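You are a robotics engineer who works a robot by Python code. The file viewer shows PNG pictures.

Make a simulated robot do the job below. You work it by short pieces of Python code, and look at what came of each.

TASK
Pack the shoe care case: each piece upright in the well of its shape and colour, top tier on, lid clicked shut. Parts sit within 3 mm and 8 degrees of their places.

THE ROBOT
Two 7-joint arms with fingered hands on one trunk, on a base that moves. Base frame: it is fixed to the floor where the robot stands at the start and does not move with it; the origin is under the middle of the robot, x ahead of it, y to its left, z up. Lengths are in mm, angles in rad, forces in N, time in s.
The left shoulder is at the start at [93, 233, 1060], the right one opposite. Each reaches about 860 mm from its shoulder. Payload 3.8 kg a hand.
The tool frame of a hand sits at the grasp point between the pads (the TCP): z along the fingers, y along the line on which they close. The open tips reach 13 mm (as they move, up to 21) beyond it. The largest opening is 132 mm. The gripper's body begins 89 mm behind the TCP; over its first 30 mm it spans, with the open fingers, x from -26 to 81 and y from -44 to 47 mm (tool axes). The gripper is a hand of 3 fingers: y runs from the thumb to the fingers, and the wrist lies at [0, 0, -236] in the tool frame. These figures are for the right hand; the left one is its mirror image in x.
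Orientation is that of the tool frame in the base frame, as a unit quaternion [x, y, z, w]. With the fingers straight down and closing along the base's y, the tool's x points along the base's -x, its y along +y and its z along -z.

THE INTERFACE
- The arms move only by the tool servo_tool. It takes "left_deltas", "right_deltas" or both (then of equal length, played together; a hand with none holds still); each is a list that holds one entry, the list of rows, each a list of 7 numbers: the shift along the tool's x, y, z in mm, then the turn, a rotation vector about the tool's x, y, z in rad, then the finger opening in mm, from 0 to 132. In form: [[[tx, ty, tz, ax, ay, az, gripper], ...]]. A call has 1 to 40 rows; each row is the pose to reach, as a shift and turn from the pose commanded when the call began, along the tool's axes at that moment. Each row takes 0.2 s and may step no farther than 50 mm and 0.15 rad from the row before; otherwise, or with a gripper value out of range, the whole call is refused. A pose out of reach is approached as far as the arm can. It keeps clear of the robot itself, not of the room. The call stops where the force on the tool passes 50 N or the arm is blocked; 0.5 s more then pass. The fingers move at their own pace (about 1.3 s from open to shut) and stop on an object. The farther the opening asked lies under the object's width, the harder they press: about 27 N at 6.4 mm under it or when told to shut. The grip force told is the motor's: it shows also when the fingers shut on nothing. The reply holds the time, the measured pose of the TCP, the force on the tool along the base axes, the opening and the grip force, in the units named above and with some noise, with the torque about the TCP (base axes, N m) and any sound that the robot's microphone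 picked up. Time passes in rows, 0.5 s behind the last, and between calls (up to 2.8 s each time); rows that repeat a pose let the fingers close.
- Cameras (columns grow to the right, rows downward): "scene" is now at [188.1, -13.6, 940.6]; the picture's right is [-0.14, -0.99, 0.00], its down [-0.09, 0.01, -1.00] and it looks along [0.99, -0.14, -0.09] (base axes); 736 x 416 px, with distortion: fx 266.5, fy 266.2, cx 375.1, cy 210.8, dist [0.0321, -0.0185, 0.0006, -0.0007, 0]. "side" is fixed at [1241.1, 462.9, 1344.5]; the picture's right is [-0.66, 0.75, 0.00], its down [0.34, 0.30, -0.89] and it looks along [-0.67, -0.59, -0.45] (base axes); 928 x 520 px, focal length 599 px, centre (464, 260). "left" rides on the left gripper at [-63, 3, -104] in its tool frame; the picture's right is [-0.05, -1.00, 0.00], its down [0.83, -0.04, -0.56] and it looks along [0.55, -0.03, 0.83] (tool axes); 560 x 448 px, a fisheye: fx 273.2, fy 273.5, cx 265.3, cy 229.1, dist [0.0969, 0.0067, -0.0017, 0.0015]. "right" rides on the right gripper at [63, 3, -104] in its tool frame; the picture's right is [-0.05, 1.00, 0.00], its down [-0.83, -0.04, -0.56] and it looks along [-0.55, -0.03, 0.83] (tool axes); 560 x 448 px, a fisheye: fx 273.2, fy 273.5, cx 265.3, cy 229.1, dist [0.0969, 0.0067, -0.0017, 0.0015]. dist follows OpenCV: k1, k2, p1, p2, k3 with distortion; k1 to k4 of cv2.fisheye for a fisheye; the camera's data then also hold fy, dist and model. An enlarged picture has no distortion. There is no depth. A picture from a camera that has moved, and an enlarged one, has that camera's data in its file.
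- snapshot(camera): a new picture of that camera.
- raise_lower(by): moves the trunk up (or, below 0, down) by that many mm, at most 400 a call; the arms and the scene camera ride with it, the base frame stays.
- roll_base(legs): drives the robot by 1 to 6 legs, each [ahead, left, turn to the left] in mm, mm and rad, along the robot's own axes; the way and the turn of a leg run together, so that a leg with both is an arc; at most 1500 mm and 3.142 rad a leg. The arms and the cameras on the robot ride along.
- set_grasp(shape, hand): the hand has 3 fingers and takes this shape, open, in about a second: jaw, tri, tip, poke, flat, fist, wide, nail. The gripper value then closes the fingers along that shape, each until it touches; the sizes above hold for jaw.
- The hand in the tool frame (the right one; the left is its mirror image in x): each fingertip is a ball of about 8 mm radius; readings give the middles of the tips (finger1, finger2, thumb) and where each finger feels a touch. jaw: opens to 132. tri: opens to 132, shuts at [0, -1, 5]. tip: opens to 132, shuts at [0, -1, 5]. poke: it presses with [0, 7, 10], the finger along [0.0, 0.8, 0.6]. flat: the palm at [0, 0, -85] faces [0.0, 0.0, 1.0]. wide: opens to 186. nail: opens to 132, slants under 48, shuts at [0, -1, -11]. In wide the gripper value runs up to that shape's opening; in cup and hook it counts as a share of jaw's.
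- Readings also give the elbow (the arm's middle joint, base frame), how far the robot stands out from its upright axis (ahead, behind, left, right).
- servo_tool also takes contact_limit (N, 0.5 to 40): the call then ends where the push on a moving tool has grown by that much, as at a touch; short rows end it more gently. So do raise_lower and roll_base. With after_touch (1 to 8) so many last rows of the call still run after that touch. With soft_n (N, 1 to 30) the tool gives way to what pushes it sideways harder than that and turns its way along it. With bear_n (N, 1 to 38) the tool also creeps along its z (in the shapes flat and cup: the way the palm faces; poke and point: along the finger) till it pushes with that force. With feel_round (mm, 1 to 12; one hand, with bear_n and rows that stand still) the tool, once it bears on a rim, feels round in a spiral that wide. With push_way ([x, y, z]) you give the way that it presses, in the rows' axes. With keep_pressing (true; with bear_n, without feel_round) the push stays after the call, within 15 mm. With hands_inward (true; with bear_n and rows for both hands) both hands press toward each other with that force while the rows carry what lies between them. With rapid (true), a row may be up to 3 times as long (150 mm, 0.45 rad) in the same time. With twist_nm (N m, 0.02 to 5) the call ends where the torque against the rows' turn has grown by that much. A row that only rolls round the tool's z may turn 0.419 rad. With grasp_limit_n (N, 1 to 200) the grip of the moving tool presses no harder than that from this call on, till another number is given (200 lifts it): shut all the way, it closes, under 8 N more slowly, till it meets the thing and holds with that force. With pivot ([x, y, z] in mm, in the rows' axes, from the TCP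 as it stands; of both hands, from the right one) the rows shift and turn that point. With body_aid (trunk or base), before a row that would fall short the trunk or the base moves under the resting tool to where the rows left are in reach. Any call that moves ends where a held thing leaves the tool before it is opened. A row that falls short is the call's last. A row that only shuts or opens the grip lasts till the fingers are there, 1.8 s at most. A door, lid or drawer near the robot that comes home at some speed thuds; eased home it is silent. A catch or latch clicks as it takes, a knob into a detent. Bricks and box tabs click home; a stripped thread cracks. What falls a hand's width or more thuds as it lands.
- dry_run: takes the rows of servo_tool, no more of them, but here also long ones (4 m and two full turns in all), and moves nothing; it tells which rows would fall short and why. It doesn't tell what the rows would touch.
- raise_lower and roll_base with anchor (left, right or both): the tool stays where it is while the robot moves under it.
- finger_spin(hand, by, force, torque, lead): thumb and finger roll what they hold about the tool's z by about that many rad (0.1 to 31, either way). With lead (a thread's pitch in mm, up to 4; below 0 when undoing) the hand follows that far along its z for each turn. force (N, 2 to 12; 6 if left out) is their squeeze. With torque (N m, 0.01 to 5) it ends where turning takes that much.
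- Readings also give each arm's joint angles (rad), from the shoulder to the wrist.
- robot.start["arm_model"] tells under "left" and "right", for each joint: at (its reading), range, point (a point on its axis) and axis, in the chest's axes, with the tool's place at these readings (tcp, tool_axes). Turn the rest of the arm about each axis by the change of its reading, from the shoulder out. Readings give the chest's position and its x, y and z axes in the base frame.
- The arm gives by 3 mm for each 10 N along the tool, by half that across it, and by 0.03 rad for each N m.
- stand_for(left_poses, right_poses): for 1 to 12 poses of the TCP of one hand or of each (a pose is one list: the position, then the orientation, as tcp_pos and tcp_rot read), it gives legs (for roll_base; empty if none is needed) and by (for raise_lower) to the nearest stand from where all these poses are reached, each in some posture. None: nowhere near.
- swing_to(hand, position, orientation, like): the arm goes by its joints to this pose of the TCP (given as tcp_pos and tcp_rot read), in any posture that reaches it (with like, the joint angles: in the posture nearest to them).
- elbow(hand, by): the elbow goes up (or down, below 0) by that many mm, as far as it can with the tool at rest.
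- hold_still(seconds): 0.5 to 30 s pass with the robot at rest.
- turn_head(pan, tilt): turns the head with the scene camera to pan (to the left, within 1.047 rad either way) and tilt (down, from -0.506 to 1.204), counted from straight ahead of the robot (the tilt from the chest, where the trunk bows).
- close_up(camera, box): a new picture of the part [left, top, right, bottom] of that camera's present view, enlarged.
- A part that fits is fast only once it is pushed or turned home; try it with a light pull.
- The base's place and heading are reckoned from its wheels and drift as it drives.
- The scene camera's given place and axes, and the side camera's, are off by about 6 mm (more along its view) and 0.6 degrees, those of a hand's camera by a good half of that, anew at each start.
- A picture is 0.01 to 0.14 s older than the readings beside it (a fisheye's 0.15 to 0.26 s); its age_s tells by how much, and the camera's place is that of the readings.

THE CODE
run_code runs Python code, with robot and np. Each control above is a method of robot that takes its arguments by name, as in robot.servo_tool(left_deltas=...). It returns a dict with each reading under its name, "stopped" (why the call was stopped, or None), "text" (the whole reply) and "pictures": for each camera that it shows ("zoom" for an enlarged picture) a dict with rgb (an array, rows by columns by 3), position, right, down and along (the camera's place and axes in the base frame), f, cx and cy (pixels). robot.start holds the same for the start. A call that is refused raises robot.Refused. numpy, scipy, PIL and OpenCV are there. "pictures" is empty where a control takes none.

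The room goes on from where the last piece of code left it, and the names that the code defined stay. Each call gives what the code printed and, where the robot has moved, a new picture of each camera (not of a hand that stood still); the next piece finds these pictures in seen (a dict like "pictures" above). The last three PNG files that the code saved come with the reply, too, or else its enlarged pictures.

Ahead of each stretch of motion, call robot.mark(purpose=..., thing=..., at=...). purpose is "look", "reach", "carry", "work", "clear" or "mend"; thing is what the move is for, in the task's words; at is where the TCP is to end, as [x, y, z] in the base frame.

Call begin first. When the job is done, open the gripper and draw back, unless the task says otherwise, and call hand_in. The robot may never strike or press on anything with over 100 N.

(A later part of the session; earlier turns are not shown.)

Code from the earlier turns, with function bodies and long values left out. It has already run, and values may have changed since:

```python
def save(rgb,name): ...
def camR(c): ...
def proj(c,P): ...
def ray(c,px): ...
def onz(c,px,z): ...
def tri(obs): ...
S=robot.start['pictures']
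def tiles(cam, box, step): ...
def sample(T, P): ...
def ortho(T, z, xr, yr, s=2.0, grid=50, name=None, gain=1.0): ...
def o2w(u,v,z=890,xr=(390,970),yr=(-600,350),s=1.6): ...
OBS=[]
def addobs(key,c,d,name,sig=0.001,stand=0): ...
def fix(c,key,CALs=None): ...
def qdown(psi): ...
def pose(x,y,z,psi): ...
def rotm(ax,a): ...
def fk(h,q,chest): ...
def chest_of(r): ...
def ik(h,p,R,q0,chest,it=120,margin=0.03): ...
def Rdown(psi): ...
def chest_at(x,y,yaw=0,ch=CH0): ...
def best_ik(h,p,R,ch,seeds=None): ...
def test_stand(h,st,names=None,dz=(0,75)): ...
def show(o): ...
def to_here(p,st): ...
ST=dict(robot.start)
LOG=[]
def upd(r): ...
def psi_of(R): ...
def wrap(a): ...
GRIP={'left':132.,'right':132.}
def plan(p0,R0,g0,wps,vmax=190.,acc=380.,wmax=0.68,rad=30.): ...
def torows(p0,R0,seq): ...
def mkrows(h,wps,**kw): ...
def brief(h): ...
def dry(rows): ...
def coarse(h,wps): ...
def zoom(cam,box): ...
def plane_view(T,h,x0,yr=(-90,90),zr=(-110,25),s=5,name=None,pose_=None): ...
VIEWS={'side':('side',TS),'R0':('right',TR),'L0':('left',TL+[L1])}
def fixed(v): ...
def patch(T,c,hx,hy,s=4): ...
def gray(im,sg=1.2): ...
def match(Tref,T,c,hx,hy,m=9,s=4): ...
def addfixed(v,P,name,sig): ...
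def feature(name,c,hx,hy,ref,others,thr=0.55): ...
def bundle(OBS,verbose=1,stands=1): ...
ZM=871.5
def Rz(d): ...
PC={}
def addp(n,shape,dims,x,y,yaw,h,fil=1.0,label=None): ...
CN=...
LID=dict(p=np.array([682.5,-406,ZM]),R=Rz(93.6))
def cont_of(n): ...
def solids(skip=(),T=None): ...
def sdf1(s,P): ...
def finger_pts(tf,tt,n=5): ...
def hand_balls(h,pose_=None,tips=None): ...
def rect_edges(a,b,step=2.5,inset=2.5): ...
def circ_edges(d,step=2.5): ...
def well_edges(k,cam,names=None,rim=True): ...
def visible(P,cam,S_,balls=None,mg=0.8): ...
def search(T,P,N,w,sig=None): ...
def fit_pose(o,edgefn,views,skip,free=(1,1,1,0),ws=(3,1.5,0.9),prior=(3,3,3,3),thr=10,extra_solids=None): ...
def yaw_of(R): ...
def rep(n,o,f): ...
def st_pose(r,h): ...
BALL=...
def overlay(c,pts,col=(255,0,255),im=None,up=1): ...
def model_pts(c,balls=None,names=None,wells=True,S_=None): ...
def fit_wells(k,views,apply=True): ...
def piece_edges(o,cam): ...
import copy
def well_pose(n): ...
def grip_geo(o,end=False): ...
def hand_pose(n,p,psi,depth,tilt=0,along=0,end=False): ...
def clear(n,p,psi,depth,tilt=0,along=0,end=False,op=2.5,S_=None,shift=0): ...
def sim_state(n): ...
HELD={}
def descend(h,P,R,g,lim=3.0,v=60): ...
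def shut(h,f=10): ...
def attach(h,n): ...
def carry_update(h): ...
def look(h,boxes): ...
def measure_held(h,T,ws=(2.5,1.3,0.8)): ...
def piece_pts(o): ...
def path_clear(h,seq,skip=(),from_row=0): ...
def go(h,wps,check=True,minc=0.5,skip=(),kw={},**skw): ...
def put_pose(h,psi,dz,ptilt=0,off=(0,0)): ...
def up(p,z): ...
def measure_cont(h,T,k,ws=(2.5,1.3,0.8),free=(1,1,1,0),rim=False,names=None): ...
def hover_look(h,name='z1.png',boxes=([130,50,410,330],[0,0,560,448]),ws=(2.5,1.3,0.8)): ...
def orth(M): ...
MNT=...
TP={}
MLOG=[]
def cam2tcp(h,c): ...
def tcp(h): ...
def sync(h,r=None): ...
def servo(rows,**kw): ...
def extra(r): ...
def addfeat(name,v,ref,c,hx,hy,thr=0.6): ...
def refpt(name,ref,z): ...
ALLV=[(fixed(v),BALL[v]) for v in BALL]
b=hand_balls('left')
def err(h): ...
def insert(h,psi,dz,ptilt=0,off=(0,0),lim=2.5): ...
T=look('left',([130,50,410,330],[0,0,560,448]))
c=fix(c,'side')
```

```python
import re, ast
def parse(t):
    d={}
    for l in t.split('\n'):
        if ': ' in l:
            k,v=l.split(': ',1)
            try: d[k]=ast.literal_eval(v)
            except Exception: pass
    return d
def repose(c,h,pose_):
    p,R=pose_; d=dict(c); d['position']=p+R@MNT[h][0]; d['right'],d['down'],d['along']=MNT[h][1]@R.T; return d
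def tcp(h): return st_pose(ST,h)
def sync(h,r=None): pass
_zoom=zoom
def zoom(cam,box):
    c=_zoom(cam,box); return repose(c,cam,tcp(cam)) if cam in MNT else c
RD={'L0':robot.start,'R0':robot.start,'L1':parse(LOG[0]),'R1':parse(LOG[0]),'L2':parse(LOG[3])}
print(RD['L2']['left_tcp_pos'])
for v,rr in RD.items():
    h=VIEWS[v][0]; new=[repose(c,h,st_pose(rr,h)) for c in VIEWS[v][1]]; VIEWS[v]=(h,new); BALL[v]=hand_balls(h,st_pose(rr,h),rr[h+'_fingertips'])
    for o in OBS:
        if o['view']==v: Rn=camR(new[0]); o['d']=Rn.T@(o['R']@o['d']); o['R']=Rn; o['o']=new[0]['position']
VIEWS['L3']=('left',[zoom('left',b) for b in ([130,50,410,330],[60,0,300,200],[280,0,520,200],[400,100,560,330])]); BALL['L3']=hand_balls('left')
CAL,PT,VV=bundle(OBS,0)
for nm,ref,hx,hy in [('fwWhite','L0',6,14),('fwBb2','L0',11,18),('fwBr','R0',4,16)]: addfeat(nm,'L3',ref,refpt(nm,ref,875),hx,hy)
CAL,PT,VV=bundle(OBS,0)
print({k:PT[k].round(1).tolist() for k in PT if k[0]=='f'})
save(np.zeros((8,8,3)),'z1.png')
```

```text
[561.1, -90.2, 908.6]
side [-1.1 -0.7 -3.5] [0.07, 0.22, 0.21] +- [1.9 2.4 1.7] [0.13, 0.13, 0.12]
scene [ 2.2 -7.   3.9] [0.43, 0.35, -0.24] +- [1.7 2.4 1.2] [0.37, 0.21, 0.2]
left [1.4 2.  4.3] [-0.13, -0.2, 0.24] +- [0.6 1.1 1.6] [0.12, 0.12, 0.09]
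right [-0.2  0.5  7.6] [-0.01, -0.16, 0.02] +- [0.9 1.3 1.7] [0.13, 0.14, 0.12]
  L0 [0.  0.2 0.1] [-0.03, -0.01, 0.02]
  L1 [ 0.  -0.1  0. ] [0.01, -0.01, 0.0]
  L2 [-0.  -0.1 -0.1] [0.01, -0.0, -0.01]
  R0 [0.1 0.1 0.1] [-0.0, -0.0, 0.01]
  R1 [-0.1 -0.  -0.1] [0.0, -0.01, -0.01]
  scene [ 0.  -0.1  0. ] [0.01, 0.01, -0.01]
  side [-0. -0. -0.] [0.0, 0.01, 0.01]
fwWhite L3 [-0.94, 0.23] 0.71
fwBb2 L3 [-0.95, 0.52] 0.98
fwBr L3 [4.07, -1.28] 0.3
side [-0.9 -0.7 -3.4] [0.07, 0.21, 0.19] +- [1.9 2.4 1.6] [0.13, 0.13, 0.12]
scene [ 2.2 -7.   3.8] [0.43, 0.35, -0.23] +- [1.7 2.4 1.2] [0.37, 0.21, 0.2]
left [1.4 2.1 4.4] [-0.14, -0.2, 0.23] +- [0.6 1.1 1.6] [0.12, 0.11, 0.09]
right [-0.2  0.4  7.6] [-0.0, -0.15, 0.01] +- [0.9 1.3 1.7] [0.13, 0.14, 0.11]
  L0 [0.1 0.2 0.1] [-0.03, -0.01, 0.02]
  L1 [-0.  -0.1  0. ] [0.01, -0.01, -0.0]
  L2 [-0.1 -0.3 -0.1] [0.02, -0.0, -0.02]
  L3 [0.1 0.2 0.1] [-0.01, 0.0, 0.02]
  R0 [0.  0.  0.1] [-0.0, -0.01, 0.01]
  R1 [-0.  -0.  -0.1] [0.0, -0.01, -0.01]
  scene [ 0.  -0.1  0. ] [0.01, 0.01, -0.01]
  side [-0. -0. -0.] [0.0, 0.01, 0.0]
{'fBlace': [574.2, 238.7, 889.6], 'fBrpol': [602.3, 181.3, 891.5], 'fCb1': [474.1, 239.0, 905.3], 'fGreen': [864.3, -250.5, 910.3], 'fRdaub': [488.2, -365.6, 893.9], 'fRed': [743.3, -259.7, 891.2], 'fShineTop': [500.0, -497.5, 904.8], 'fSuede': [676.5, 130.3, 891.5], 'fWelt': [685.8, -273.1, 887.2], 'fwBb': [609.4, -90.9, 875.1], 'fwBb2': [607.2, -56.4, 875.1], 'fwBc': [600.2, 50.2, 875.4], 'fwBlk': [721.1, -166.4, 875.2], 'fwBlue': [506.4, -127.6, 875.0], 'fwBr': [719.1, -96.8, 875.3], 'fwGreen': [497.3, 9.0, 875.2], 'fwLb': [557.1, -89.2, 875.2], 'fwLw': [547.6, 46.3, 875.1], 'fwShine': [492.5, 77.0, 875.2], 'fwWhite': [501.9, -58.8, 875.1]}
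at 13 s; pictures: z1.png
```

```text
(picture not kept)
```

```python
ALLV=[(fixed(v),BALL[v]) for v in BALL]
for k in CN:
    CN[k]['p'][2]=ZM
    f=fit_pose(CN[k],lambda cam:well_edges(k,cam,None,True)[0],ALLV,(),free=(1,1,1,0),ws=(2.5,1.5,0.9)); rep(k,CN[k],f)
for n,o in PC.items():
    if n!='blace': f=fit_pose(o,lambda cam:piece_edges(o,cam),ALLV[:5],(n,),free=(1,1,o['shape']=='box',0),ws=(1.5,1,0.8))
print({n:o['p'][:2].round(1).tolist() for n,o in PC.items()})
def release(h,g,wps,shift=0,skip=(),minc=-1.5,**kw):
    n=HELD.pop(h)['n']; PC[n]['placed']=True; PC[n]['p'],PC[n]['R']=well_pose(n)
    p0,R0=tcp(h); p1=p0+shift*R0[:,1]; seq=[(p1,R0,g)]+plan(p1,R0,g,wps,**kw); GRIP[h]=g
    c=path_clear(h,seq,tuple(skip)+(n,)); print('rows',len(seq),'clear',c)
    if c['hand'][0]<minc: raise Exception('too close')
    return servo({h:torows(p0,R0,seq)})
def side_check(ns,name='z1.png',pad=22):
    ims=[]
    for n in ns:
        wp,wR=well_pose(n); u,v=proj(fix(S['side'],'side'),wp+[0,0,10]); w=max(50,PC[n]['dims'][1]*0.45+pad)
        c=fix(zoom('side',[u-w,v-w*0.56,u+w,v+w*0.56]),'side'); im=overlay(c,model_pts(c,None,[n],False)); ims.append(im[:,130:-130])
    save(np.hstack(ims),name)
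p0,R0=tcp('left')
robot.mark(purpose="clear",thing="brown laces",at=[381,395,985])
release('left',28,[(up(p0,975),None,None),((381,395,985),Rdown(43.6),100)])
side_check(['blace'])
```

```text
case    [551.5 -22.1 871.5] yaw 4.02 d [-1.44, 0.55, 0.23, 0.0] n 3341 med 0.32 bias 0.01 sd [0.02, 0.03, 0.01]
tier    [769.6 -59.  871.5] yaw 1.68 d [-0.27, -1.09, -0.22, 0.0] n 1922 med 0.29 bias -0.06 sd [0.03, 0.03, 0.02]
{'blace': [556.7, -89.8], 'wlace': [856.5, 181.2], 'cbrush': [489.4, 196.8], 'bbrush': [676.8, 211.3], 'bdaub': [765.6, 120.5], 'rdaub': [489.7, -369.8], 'suede': [681.1, 129.4], 'welt': [686.4, -274.3], 'heel': [754.5, -520.2], 'brpol': [602.2, 180.5], 'blpol': [784.7, 193.7], 'red': [743.9, -259.3], 'orange': [867.8, -315.1], 'green': [868.0, -249.8], 'blue': [877.0, -393.5], 'white': [878.1, -483.7], 'shine': [500.0, -501.2]}
rows 19 clear {'hand': (35.3, 'casewall', 0)}
left t=17.8 [384.2 396.2 984.5] psi 43.54 tilt 0.16 F [0.0, 0.5, 0.5] w 100.2 gf 0.1 tips [[-11.7, 58.0, 5.9], [11.9, 57.8, 4.9], [-0.2, -58.7, 3.6]] q [2.18, 1.98, -1.3, 2.06, -1.16, 1.78, -0.2] stop: None
at 18 s; pictures: scene, left, side, z1.png
```

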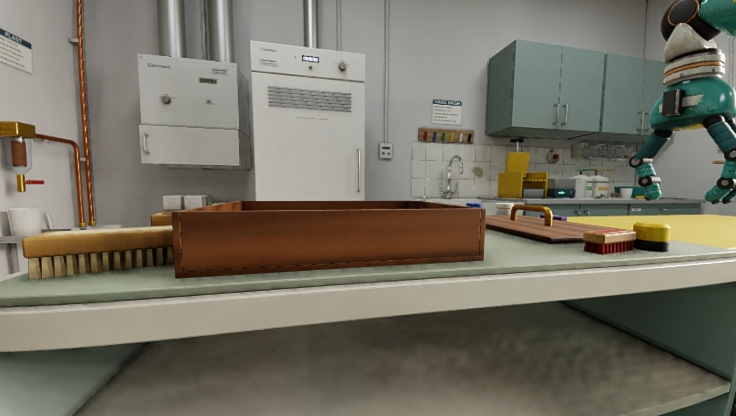

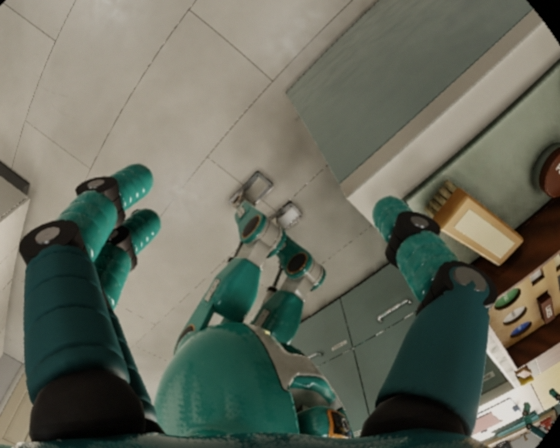

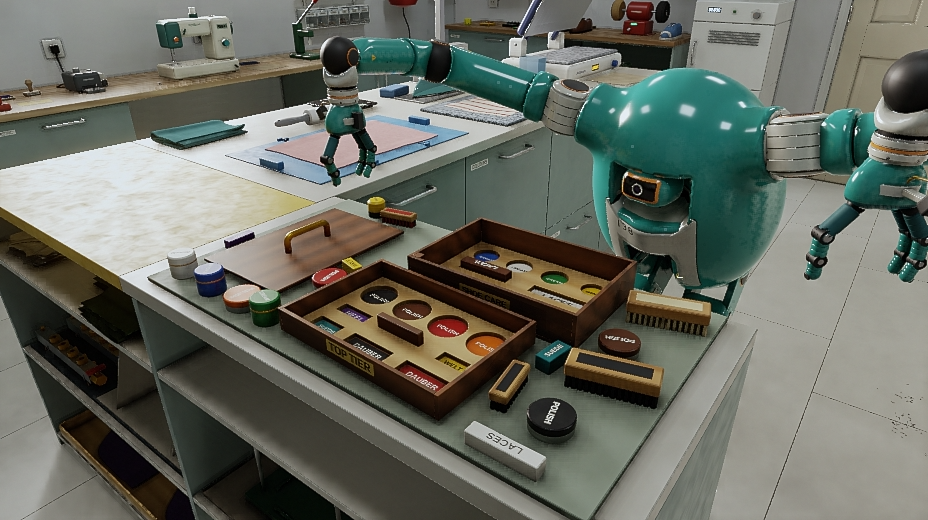

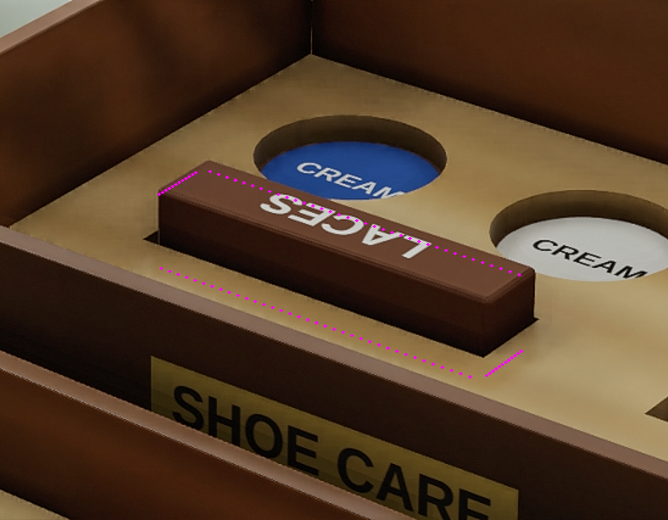

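```python
TR2=look('right',([150,130,390,370],))
TS2=[fix(c,'side') for c in tiles('side',[135,175,740,500],(230,129))]
print(onz(fix(S['side'],'side'),np.array([376.5,200.5]),904))
a=ortho(TR2,904,(440,560),(-540,-330),3,grid=20)
c=fix(robot.snapshot(camera='side')['pictures']['side'],'side'); c=fix(zoom('side',[140,165,740,500]),'side')
save(a,'z1.png'); save(overlay(c,model_pts(c,None,None,False),up=1.5),'z2.png')
```

```text
[ 492.9 -430.5  904. ]
at 18 s; pictures: z1.png, z2.png
```

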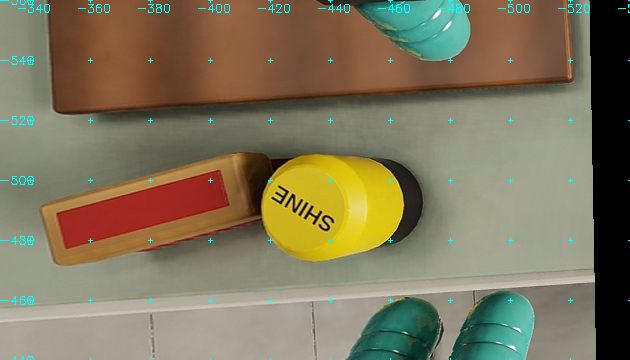

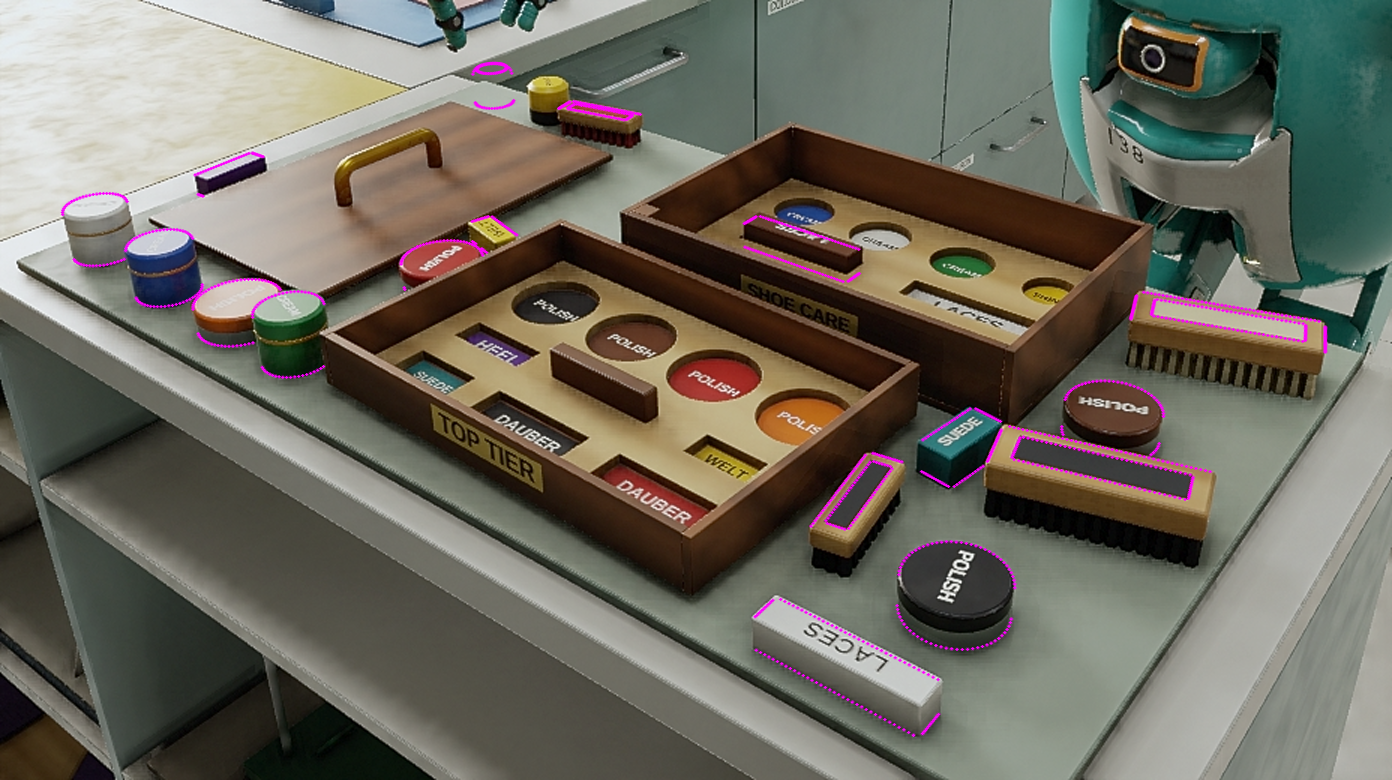

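```python
def measure_piece(n,h,T,ws=(3,1.5,0.8),extra_views=()):
    o=PC[n]; f=fit_pose(o,lambda cam:piece_edges(o,cam),[(T,hand_balls(h))]+list(extra_views),(n,),free=(1,1,o['shape']=='box',0),ws=ws); rep(n,o,f); return f
def show_piece(h,T,ns,name='z1.png',wells=False,upf=1.2): save(overlay(T[0],model_pts(T[0],hand_balls(h),ns,wells),up=upf),name)
o=PC['shine']; o['p'][:2]=(491.3,-431); measure_piece('shine','right',TR2,ws=(2,1.2,0.8),extra_views=[(TS2,None)])
P,R=hand_pose('shine',o['p'],94,8.5); print(P,clear('shine',o['p'],94,8.5,op=6))
robot.mark(purpose="reach",thing="yellow shine",at=P.tolist())
go('right',[(up(P,942),R,50),(up(P,925),None,None)])
T=look('right',([130,70,410,350],)); measure_piece('shine','right',T,ws=(2,1.2,0.8)); show_piece('right',T,['shine','rdaub'])
```

```text
shine   [ 491.4 -430.5  871.5] yaw 0.00 d [0.13, 0.48, 0.0, 0.0] n 104 med 0.27 bias 0.14 sd [0.11, 0.14]
[ 492.5 -430.4  900.5] {'f': (19.8, 'rdaub'), 't': (11.1, 'lid'), 'fZ': (15.8, 'mat'), 'tZ': (15.8, 'mat')}
rows 5 clear {'hand': (14.8, 'shine', 4)}
right t=19.1 [ 494.9 -430.   922.1] psi 94.13 tilt 0.16 F [0.1, -0.9, 1.4] w 49.7 gf 0.1 tips [[11.6, 33.2, 4.8], [-12.8, 32.7, 4.9], [-0.2, -33.5, 4.2]] q [2.0, 1.74, -1.35, 1.68, -1.32, 1.62, 0.35] stop: None
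shine   [ 492.3 -432.1  871.5] yaw 0.00 d [0.87, -1.6, 0.0, 0.0] n 72 med 0.33 bias -0.13 sd [0.11, 0.15]
at 19 s; pictures: scene, right, side, z1.png
```

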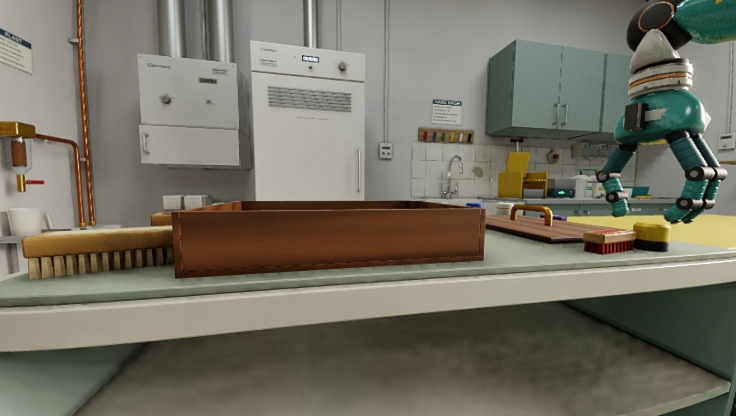

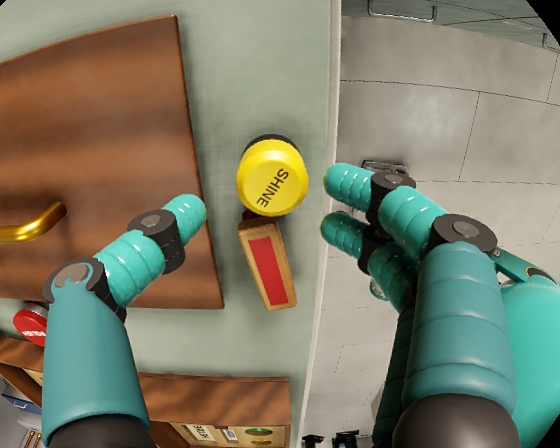

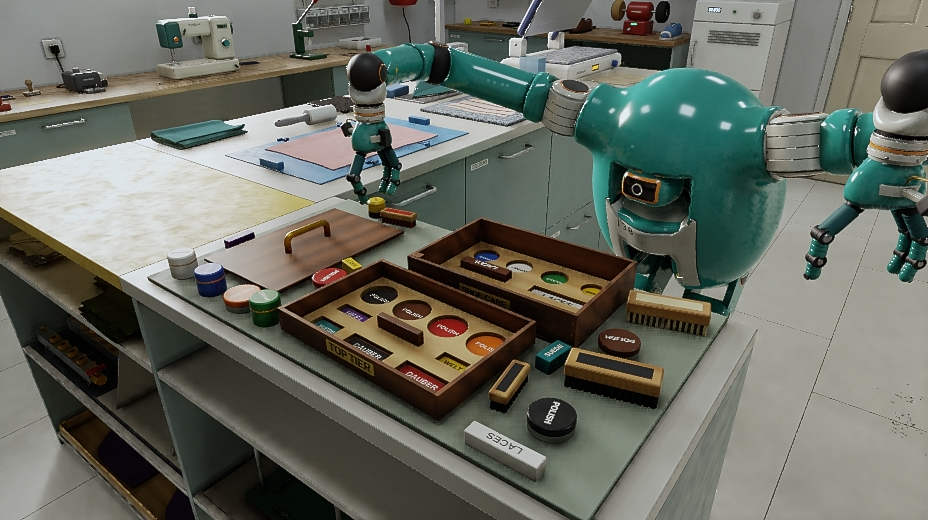

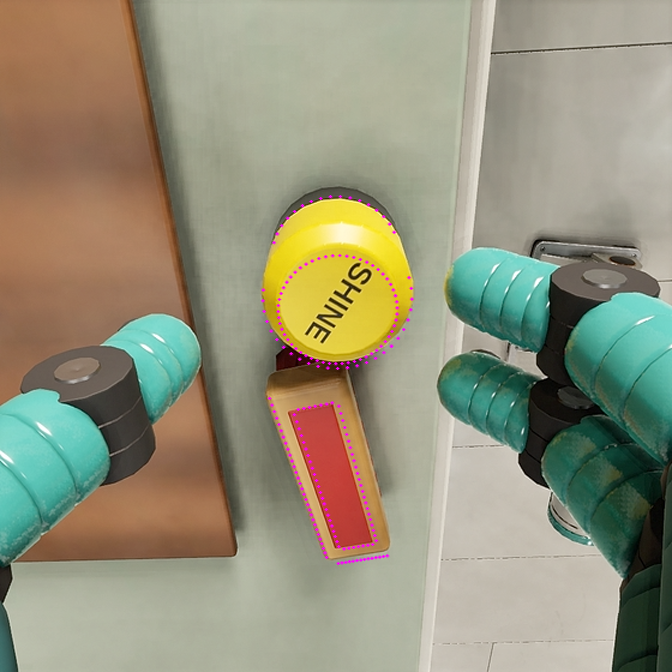

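```python
def settle(h=None,t=0.5):
    r=upd(robot.hold_still(seconds=t))
    if h: brief(h)
    return r
settle('right'); print(ST['chest position'])
T=look('right',([130,70,410,350],)); PC['shine']['p'][:2]=(491.4,-433); measure_piece('shine','right',T,ws=(2,1.2,0.8)); measure_piece('rdaub','right',T,ws=(2,1.2,0.8)); show_piece('right',T,['shine','rdaub'])
```

```text
right t=19.6 [ 494.9 -430.2  922.5] psi 94.13 tilt 0.26 F [0.3, 0.6, 0.5] w 49.7 gf 0.1 tips [[11.6, 33.2, 4.8], [-12.8, 32.7, 4.9], [-0.2, -33.5, 4.2]] q [2.0, 1.74, -1.35, 1.68, -1.32, 1.62, 0.35] stop: None
[46.5, -0.1, 1048.5]
shine   [ 492.3 -432.8  871.5] yaw 0.00 d [0.88, 0.24, 0.0, 0.0] n 87 med 0.33 bias 0.21 sd [0.13, 0.11]
rdaub   [ 490.4 -367.4  871.5] yaw 14.96 d [0.71, 2.34, 0.2, 0.0] n 58 med 0.10 bias -0.05 sd [0.11, 0.2, 0.27]
at 20 s; pictures: scene, side, z1.png
```

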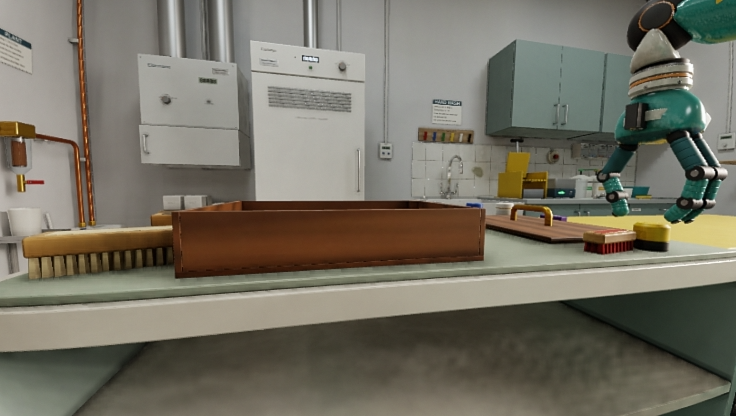

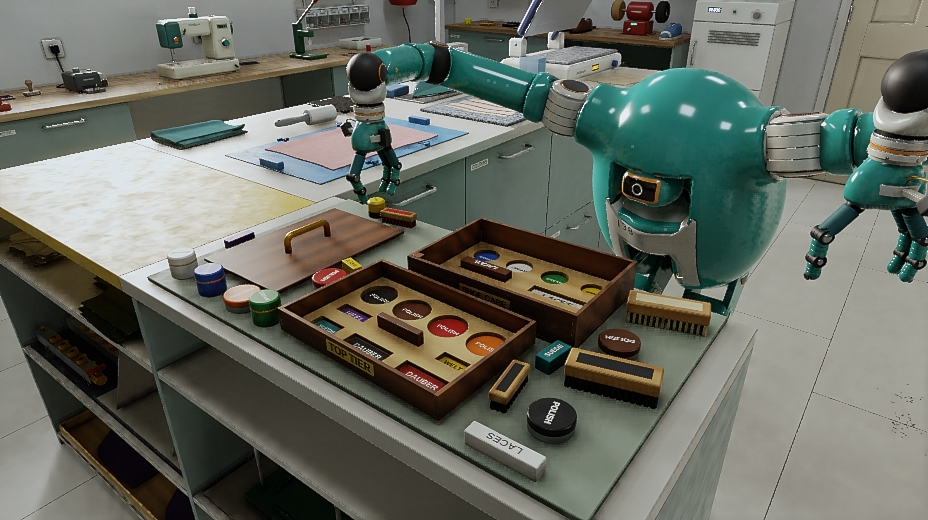

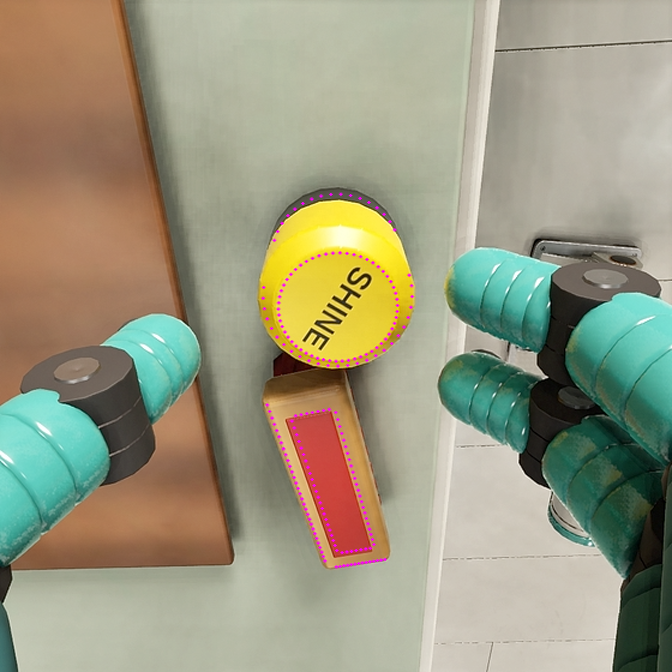

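```python
def unfix(c,h,pose_): return repose(c,h,pose_)
RD['R2']=parse(LOG[-2])
VIEWS['R2']=('right',[repose(c,'right',st_pose(RD['R2'],'right')) for c in TR2]); BALL['R2']=hand_balls('right',st_pose(RD['R2'],'right'),RD['R2']['right_fingertips'])
VIEWS['R3']=('right',[zoom('right',b) for b in ([190,110,350,270],[190,200,350,360],[100,0,300,200],[130,288,320,448],[0,230,200,430])]); BALL['R3']=hand_balls('right')
def unfix_side(c):
    d=dict(c)
    for k in('position','right','down','along'): d[k]=S['side'][k]
    return d
VIEWS['side2']=('side',[zoom('side',[330,175,440,237])])
OBS=[o for o in OBS if not (o['view']=='R1' or o['view']=='L2')]
c=PC['rdaub']['p']+[0,0,22]; ax=PC['rdaub']['R'][:,1]
feature('fRd1',c+26*ax,9,8,'R3',['R0','R2','side'],0.6)
feature('fRd2',c-26*ax,9,8,'R3',['R0','R2','side'],0.6)
feature('fShine2',(492,-431.5,904.5),8,11,'R3',['R2','side2'])
feature('fLidA',(531,-320,879.5),7,7,'R3',['R0','R2','side'],0.7)
for o in OBS:
    if o['view']=='side2': o['view']='side'
CAL,PT,VV=bundle(OBS,0)
print({k:PT[k].round(1).tolist() for k in PT if k[0]=='f'})
T=look('right',([130,70,410,350],)); measure_piece('shine','right',T,ws=(2,1.2,0.8)); measure_piece('rdaub','right',T,ws=(2,1.2,0.8)); show_piece('right',T,['shine','rdaub'])
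```

```text
fRd1 R0 [-1.49, -4.04] 0.85 | fRd1 R2 [-1.88, 2.12] 0.91 | fRd1 side [-3.02, -5.19] 0.75 | 
fRd2 R0 [-1.8, -3.2] 0.79 | fRd2 R2 [-1.87, 1.69] 0.86 | fRd2 side [-3.36, -3.86] 0.62 | 
fShine2 R2 [-1.91, 1.62] 0.91 | fShine2 side2 [-2.05, -1.66] 0.85 | 
fLidA R0 [-0.52, -7.6] 0.7 | fLidA R2 [-1.48, 1.25] 0.93 | fLidA side None 0 | 
side [-0.9  0.  -1.6] [0.14, 0.25, 0.17] +- [1.9 2.5 1.7] [0.13, 0.13, 0.13]
scene [ 1.8 -7.5  4.6] [0.47, 0.31, -0.26] +- [1.7 2.4 1.2] [0.37, 0.21, 0.2]
left [1.6 2.2 3.9] [-0.19, -0.23, 0.24] +- [0.6 1.1 1.6] [0.13, 0.12, 0.09]
right [1.2 0.8 8. ] [0.06, -0.21, 0.03] +- [0.9 1.3 1.7] [0.15, 0.14, 0.12]
  L0 [0.  0.1 0.1] [-0.02, -0.01, 0.01]
  L1 [-0.   0.   0.1] [-0.0, -0.0, 0.0]
  L3 [ 0.  -0.  -0.1] [0.0, -0.0, 0.01]
  R0 [ 0.   0.2 -0. ] [-0.02, 0.01, -0.01]
  R2 [-0.6 -0.3  0.1] [0.04, -0.06, 0.01]
  R3 [ 0.6  0.2 -0. ] [-0.02, 0.03, 0.01]
  scene [ 0.  -0.1  0. ] [0.01, 0.01, -0.01]
  side [-0.  0. -0.] [0.0, 0.01, 0.0]
{'fBlace': [574.3, 238.6, 890.3], 'fBrpol': [602.3, 181.3, 892.2], 'fCb1': [474.3, 238.9, 906.1], 'fGreen': [863.5, -249.5, 910.8], 'fLidA': [529.4, -318.0, 878.2], 'fRd1': [482.0, -344.3, 895.6], 'fRd2': [495.1, -393.5, 895.3], 'fRed': [742.7, -258.6, 891.9], 'fShine2': [490.0, -431.7, 905.9], 'fShineTop': [499.9, -496.1, 905.6], 'fSuede': [676.3, 130.4, 892.2], 'fWelt': [685.3, -272.0, 887.9], 'fwBb': [609.2, -90.3, 876.0], 'fwBb2': [607.0, -55.8, 876.0], 'fwBc': [600.2, 50.4, 876.1], 'fwBlk': [720.6, -165.6, 875.9], 'fwBlue': [506.4, -126.8, 875.9], 'fwBr': [718.6, -96.1, 875.9], 'fwGreen': [497.4, 9.4, 876.1], 'fwLb': [557.0, -88.6, 876.1], 'fwLw': [547.6, 46.5, 875.9], 'fwShine': [492.7, 77.2, 876.0], 'fwWhite': [502.0, -58.2, 876.0]}
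shine   [ 491.5 -432.6  871.5] yaw 0.00 d [-0.75, 0.18, 0.0, 0.0] n 90 med 0.17 bias 0.13 sd [0.1, 0.1]
rdaub   [ 490.2 -366.4  871.5] yaw 14.78 d [-0.15, 1.02, -0.19, 0.0] n 104 med 0.12 bias 0.12 sd [0.08, 0.15, 0.21]
at 20 s; pictures: z1.png
```

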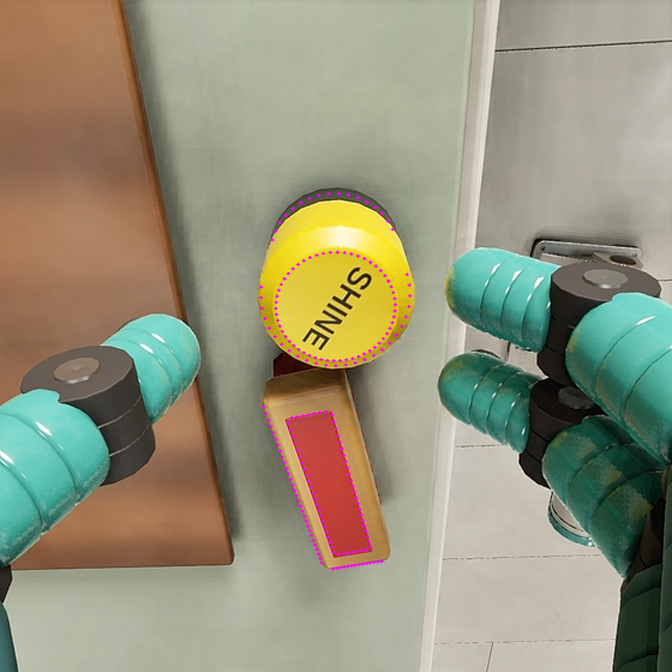

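```python
ZM=872.3; ZI=882.1; ZF=875.5
for o in list(CN.values())+[LID]+[o for o in PC.values() if not o.get('placed')]: o['p'][2]=ZM
PC['shine'].update(h=33.3,dims=[35.8,35.8],fil=5.5); PC['bdaub']['h']=PC['rdaub']['h']=23
del VIEWS['R1'],VIEWS['L2'],BALL['R1'],BALL['L2']
ALLV=[(fixed(v),BALL[v]) for v in ('side','R0','L0','L1','L3')]
for k in CN: f=fit_pose(CN[k],lambda cam:well_edges(k,cam,None,True)[0],ALLV,(),free=(1,1,1,0),ws=(1.5,0.9)); rep(k,CN[k],f)
for n,o in PC.items():
    if n not in('blace','shine'): f=fit_pose(o,lambda cam:piece_edges(o,cam),ALLV[:4],(n,),free=(1,1,o['shape']=='box',0),ws=(2.5,1.5,0.8))
print({n:o['p'][:2].round(1).tolist() for n,o in PC.items()})
PC['blace']['p'],PC['blace']['R']=well_pose('blace')
measure_piece('shine','right',T,ws=(2,1.2,0.8))
def grasp(h,n,psi,depth,g,tilt=0,along=0,end=False,f=10,boxes=([130,70,410,350],),name='z1.png',dz=0):
    o=PC[n]; P,R=hand_pose(n,o['p'],psi,depth,tilt,along,end); w=o['dims'][1 if end else 0]
    print('target',P,clear(n,o['p'],psi,depth,tilt,along,end,op=(g-w)/2))
    r=descend(h,P+[0,0,dz],R,g)
    if r['stopped']: return False
    servo({h:[[0,0,0,0,0,0,0.]]*3},grasp_limit_n=f); attach(h,n)
    T=look(h,boxes); measure_held(h,T); show_piece(h,T,[n],name); return T
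T=grasp('right','shine',94,8,48)
```

```text
case    [551.4 -21.8 872.3] yaw 3.93 d [-0.1, 0.22, -0.09, 0.0] n 2420 med 0.32 bias -0.02 sd [0.02, 0.03, 0.02]
tier    [769.2 -58.6 872.3] yaw 1.60 d [-0.48, 0.41, -0.09, 0.0] n 1552 med 0.37 bias -0.22 sd [0.04, 0.03, 0.02]
{'blace': [557.5, -89.8], 'wlace': [856.1, 181.1], 'cbrush': [489.5, 196.7], 'bbrush': [676.8, 211.3], 'bdaub': [766.8, 121.8], 'rdaub': [489.0, -367.8], 'suede': [680.9, 128.7], 'welt': [685.2, -273.1], 'heel': [753.1, -517.7], 'brpol': [602.3, 180.6], 'blpol': [784.7, 193.8], 'red': [742.8, -258.2], 'orange': [866.9, -314.2], 'green': [867.4, -248.3], 'blue': [875.7, -392.6], 'white': [876.5, -482.5], 'shine': [491.5, -432.6]}
shine   [ 491.4 -433.5  872.3] yaw 0.00 d [-0.17, -0.93, 0.0, 0.0] n 100 med 0.17 bias 0.09 sd [0.09, 0.1]
target [ 492.4 -433.4  902.6] {'f': (22.2, 'rdaub'), 't': (12.0, 'lid'), 'fZ': (17.1, 'mat'), 'tZ': (17.1, 'mat')}
right t=21.1 [ 491.7 -433.5  901.9] psi 94.13 tilt 0.26 F [-0.4, -0.2, 0.5] w 48.0 gf 0.0 tips [[12.1, 32.4, 4.8], [-11.8, 31.9, 5.4], [-0.3, -33.1, 3.1]] q [1.96, 1.75, -1.37, 1.71, -1.32, 1.57, 0.34] stop: None
right t=22.8 [ 491.8 -433.7  901.9] psi 94.13 tilt 0.26 F [0.3, 0.5, 0.1] w 28.9 gf 10.5 tips [[12.0, 22.1, 5.2], [-12.1, 22.7, 5.8], [-0.3, -22.1, 4.1]] q [1.96, 1.75, -1.37, 1.71, -1.32, 1.57, 0.34] stop: None
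   | right_touch: [[9.2, 16.9, 4.9], [-9.4, 16.7, 5.0], [-0.1, -15.9, 4.2]]
shine   [ 489.7 -434.1  872.3] yaw -0.00 d [-1.67, -0.64, 0.0, 0.0] n 87 med 0.16 bias 0.05 sd [0.11, 0.1]
  in tool [0.33, 2.26, 29.59] rel yaw 94.13
at 23 s; pictures: scene, right, side, z1.png
```

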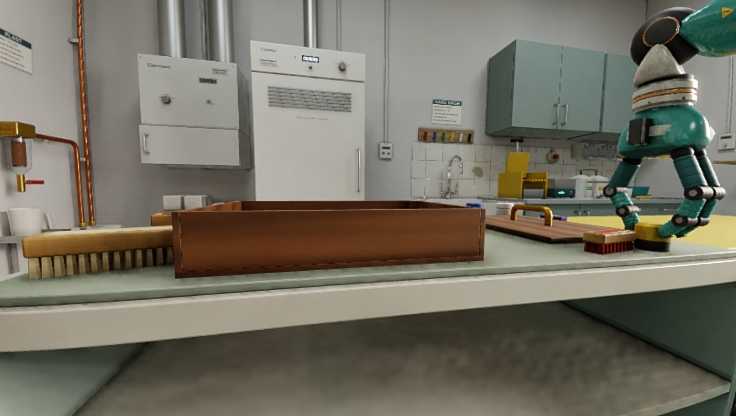

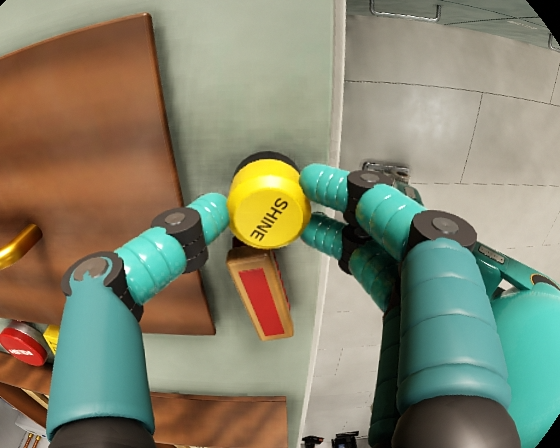

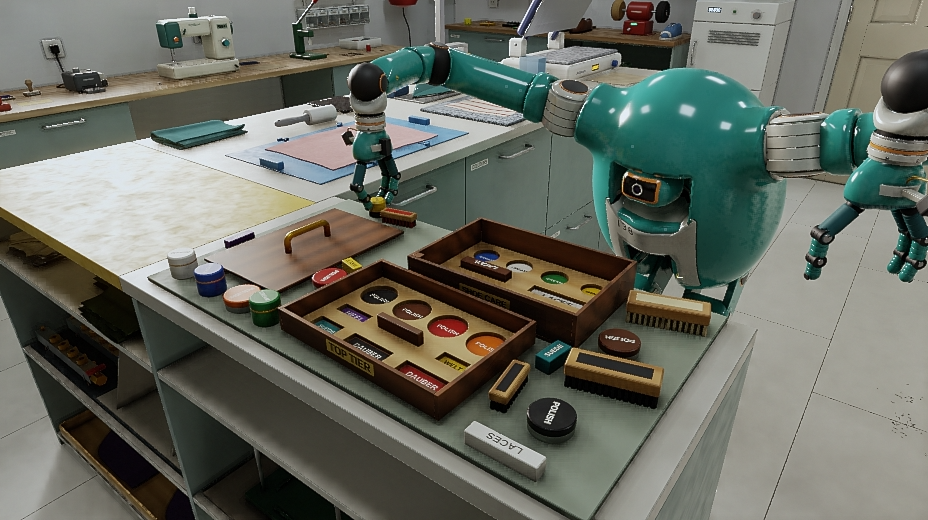

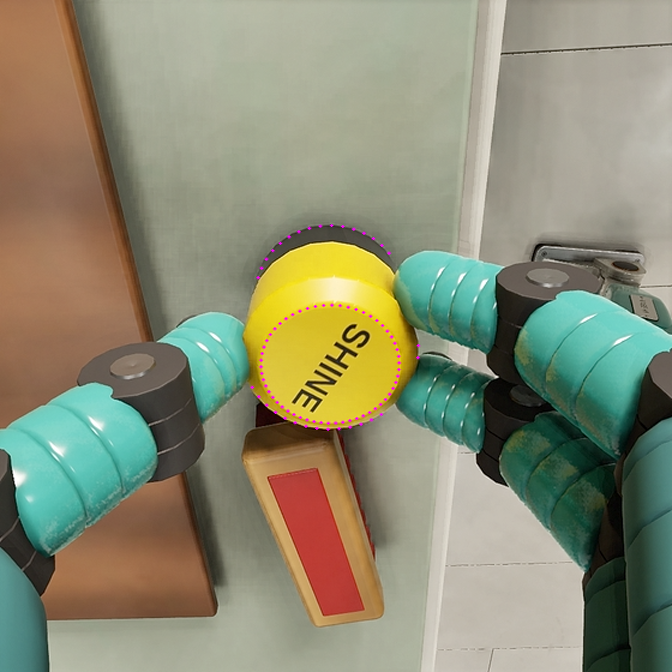

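```python
def hover_look(h,name='z1.png',boxes=([130,50,410,330],[0,0,560,448]),ws=(2.5,1.3,0.8),remeasure=False):
    settle(h); T=look(h,boxes); n=HELD[h]['n']; carry_update(h)
    if remeasure: measure_held(h,T,ws=(1.0,0.7))
    f=measure_cont(h,T,cont_of(n),ws=ws); err(h)
    b=hand_balls(h); im=overlay(T[0],model_pts(T[0],b,[]),(0,255,255),up=1.25); im=overlay(T[0],model_pts(T[0],b,[n],False),im=im,up=1.25); save(im,name); return T
def carry(h,psi,thing,zt=None,dz=14,ptilt=0,via=None,**kw):
    P,R=put_pose(h,psi,dz,ptilt); p0,R0=tcp(h); zt=zt or 944+HELD[h]['p'][2]
    robot.mark(purpose="carry",thing=thing,at=put_pose(h,psi,1,ptilt)[0].tolist())
    return go(h,[(up(p0,zt),None,None)]+(via or [])+[(up(P,zt),R,None),(P,None,None)],**kw)
carry('right',229,'yellow shine'); T=hover_look('right')
```

```text
rows 23 clear {'hand': (9.2, 'casewall', 22), 'piece': (9.7, 'rdaub', 1)}
right t=27.8 [491.5  79.6 919.7] psi -131.33 tilt 0.51 F [-0.2, -0.3, 0.2] w 28.9 gf 10.4 tips [[12.0, 22.1, 5.2], [-12.1, 22.7, 5.8], [-0.3, -22.1, 4.1]] q [2.23, 0.49, -1.26, 1.37, -1.4, 1.68, -1.03] stop: None
   | right_touch: [[8.9, 17.6, 4.9], [-9.0, 17.4, 5.6], [-0.1, -16.4, 4.5]]
right t=28.3 [491.5  79.6 919.9] psi -131.33 tilt 0.51 F [-0.6, 0.2, -0.1] w 28.9 gf 9.9 tips [[12.0, 22.1, 5.2], [-12.1, 22.7, 5.8], [-0.3, -22.1, 4.1]] q [2.23, 0.49, -1.26, 1.37, -1.4, 1.68, -1.03] stop: None
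case    [552.7 -21.4 872.3] yaw 3.96 d [1.3, 0.46, 0.04, 0.0] n 307 med 0.12 bias 0.03 sd [0.05, 0.07, 0.03]
  piece - well [-0.71, 0.13, 14.79] yaw -49.43
at 28 s; pictures: scene, right, side, z1.png
```

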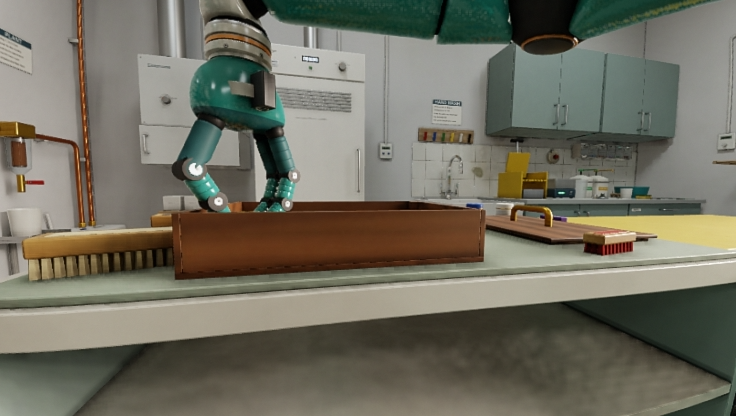

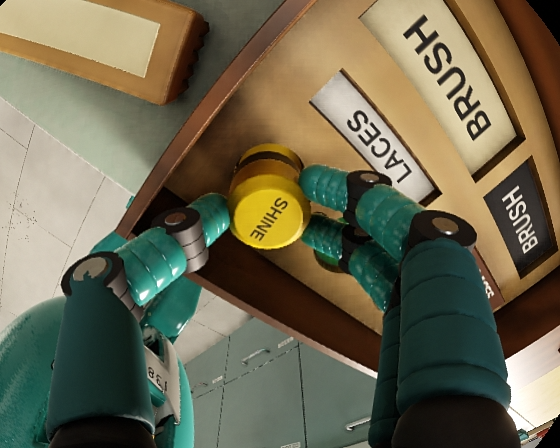

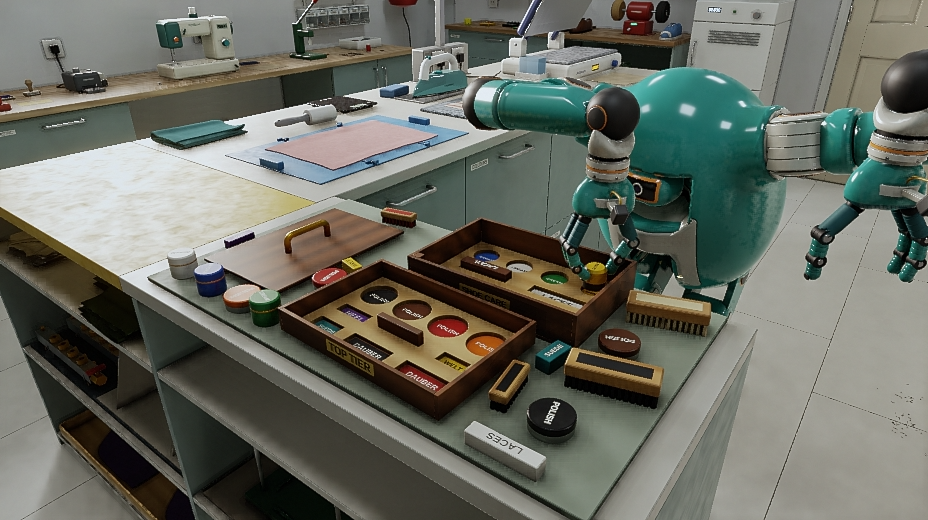

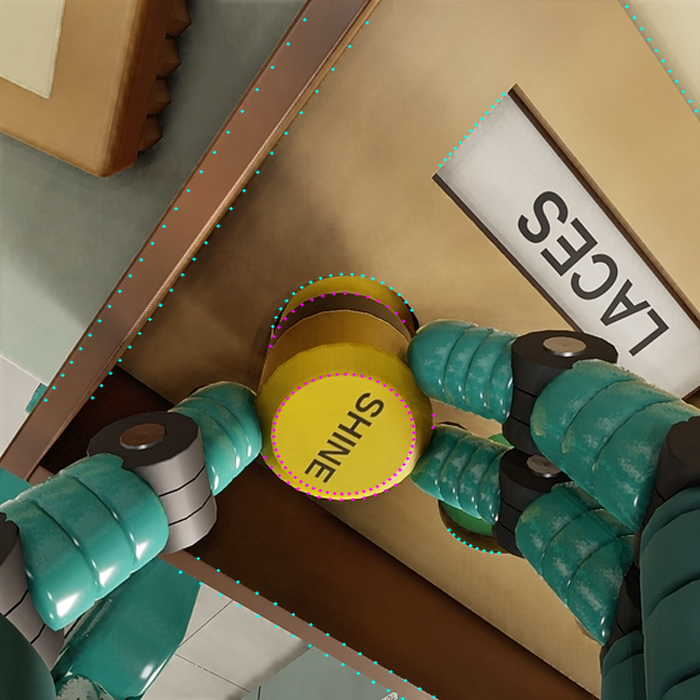

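```python
def after_look(h,name='z1.png'):
    T=look(h,([130,50,410,330],[0,0,560,448])); n=HELD[h]['n']; k=cont_of(n); carry_update(h)
    f=measure_cont(h,T,k,ws=(2,1.2,0.8)); err(h); show_piece(h,T,[n],name,True,1.0)
r=insert('right',229,-0.5); after_look('right')
```

```text
piece - well [-0.71, 0.13, 14.79] yaw -49.43
right t=30.0 [492.2  80.5 908.5] psi -130.82 tilt 0.67 F [0.1, -0.3, 0.9] w 29.3 gf 9.7 tips [[12.0, 22.1, 5.2], [-12.8, 22.2, 4.4], [-0.3, -22.1, 4.1]] q [2.21, 0.49, -1.26, 1.38, -1.42, 1.67, -1.04] stop: stopped in row 5 (right hand): the force on the tool changed by as much as was asked; the commanded pose now lies on the row's line, as far along as the tool got
   | right_touch: [[9.3, 16.9, 4.9], [-9.0, 16.5, 4.2], [0.5, -15.4, 3.7]]
   | stopped in row 5 (right hand): the force on the tool changed by as much as was asked; the commanded pose now lies on the row's line, as far along as the tool got
  piece - well [-0.01, 1.03, 3.39] yaw -48.92
case    [552.8 -21.5 872.3] yaw 3.95 d [0.1, -0.17, -0.02, 0.0] n 292 med 0.11 bias 0.07 sd [0.05, 0.07, 0.04]
  piece - well [-0.13, 1.19, 3.39] yaw -48.90
at 30 s; pictures: scene, right, side, z1.png
```

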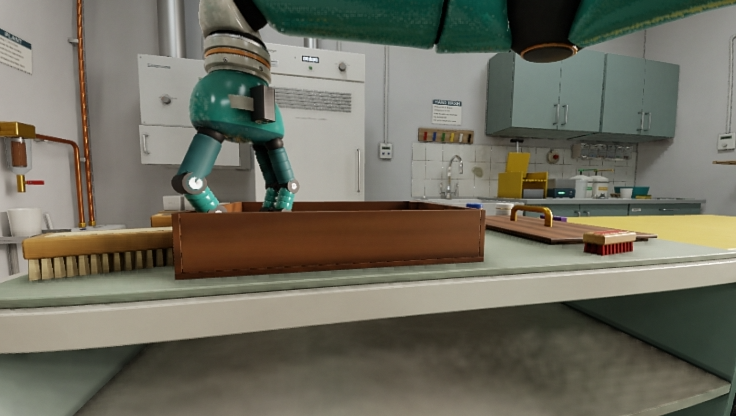

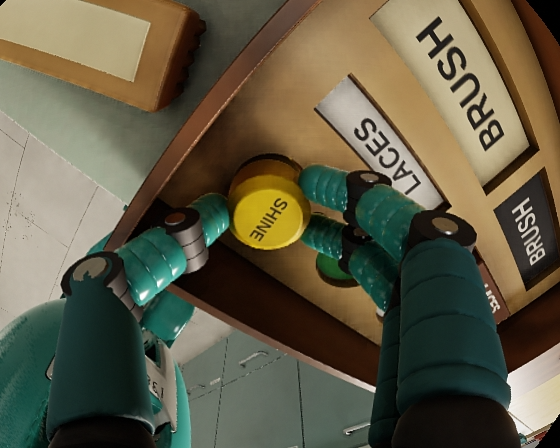

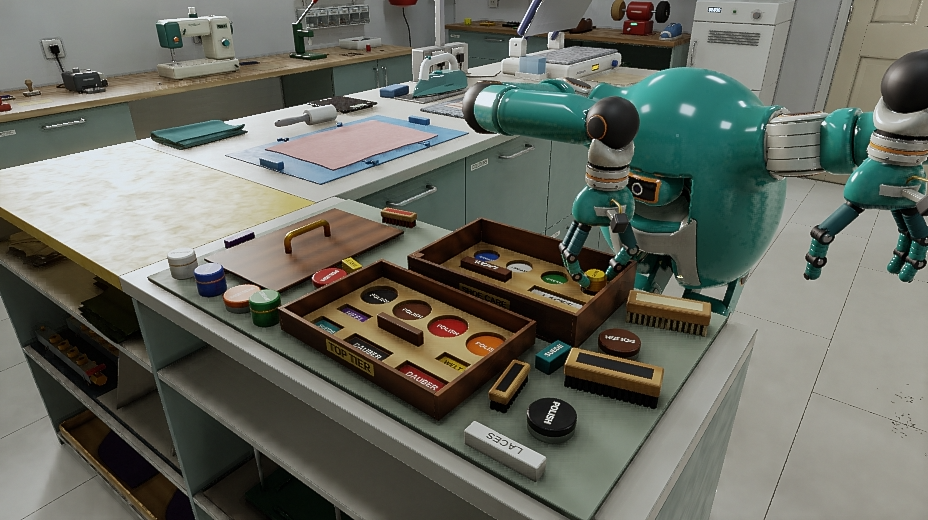

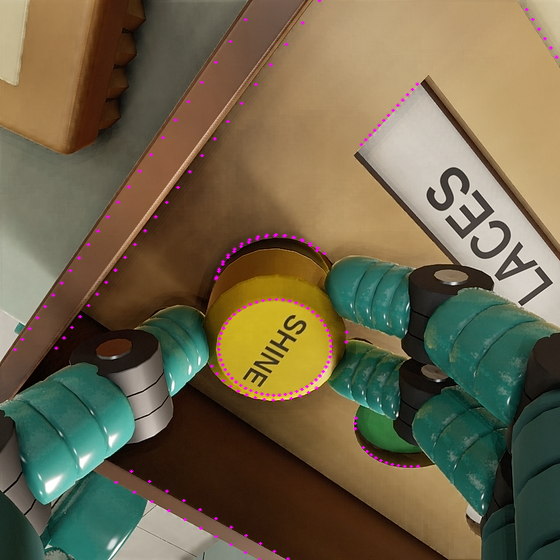

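```python
c=fix(zoom('side',[565,255,625,295]),'side'); a=overlay(c,model_pts(c,hand_balls('right'),['shine']))[:,150:-150]
c=fix(zoom('right',[210,135,330,255]),'right'); b=overlay(c,[])[:520]; b=(255*(b/255.)**0.7).astype(np.uint8)
save(np.hstack([a,b]),'z1.png')
```

```text
at 30 s; pictures: z1.png
```

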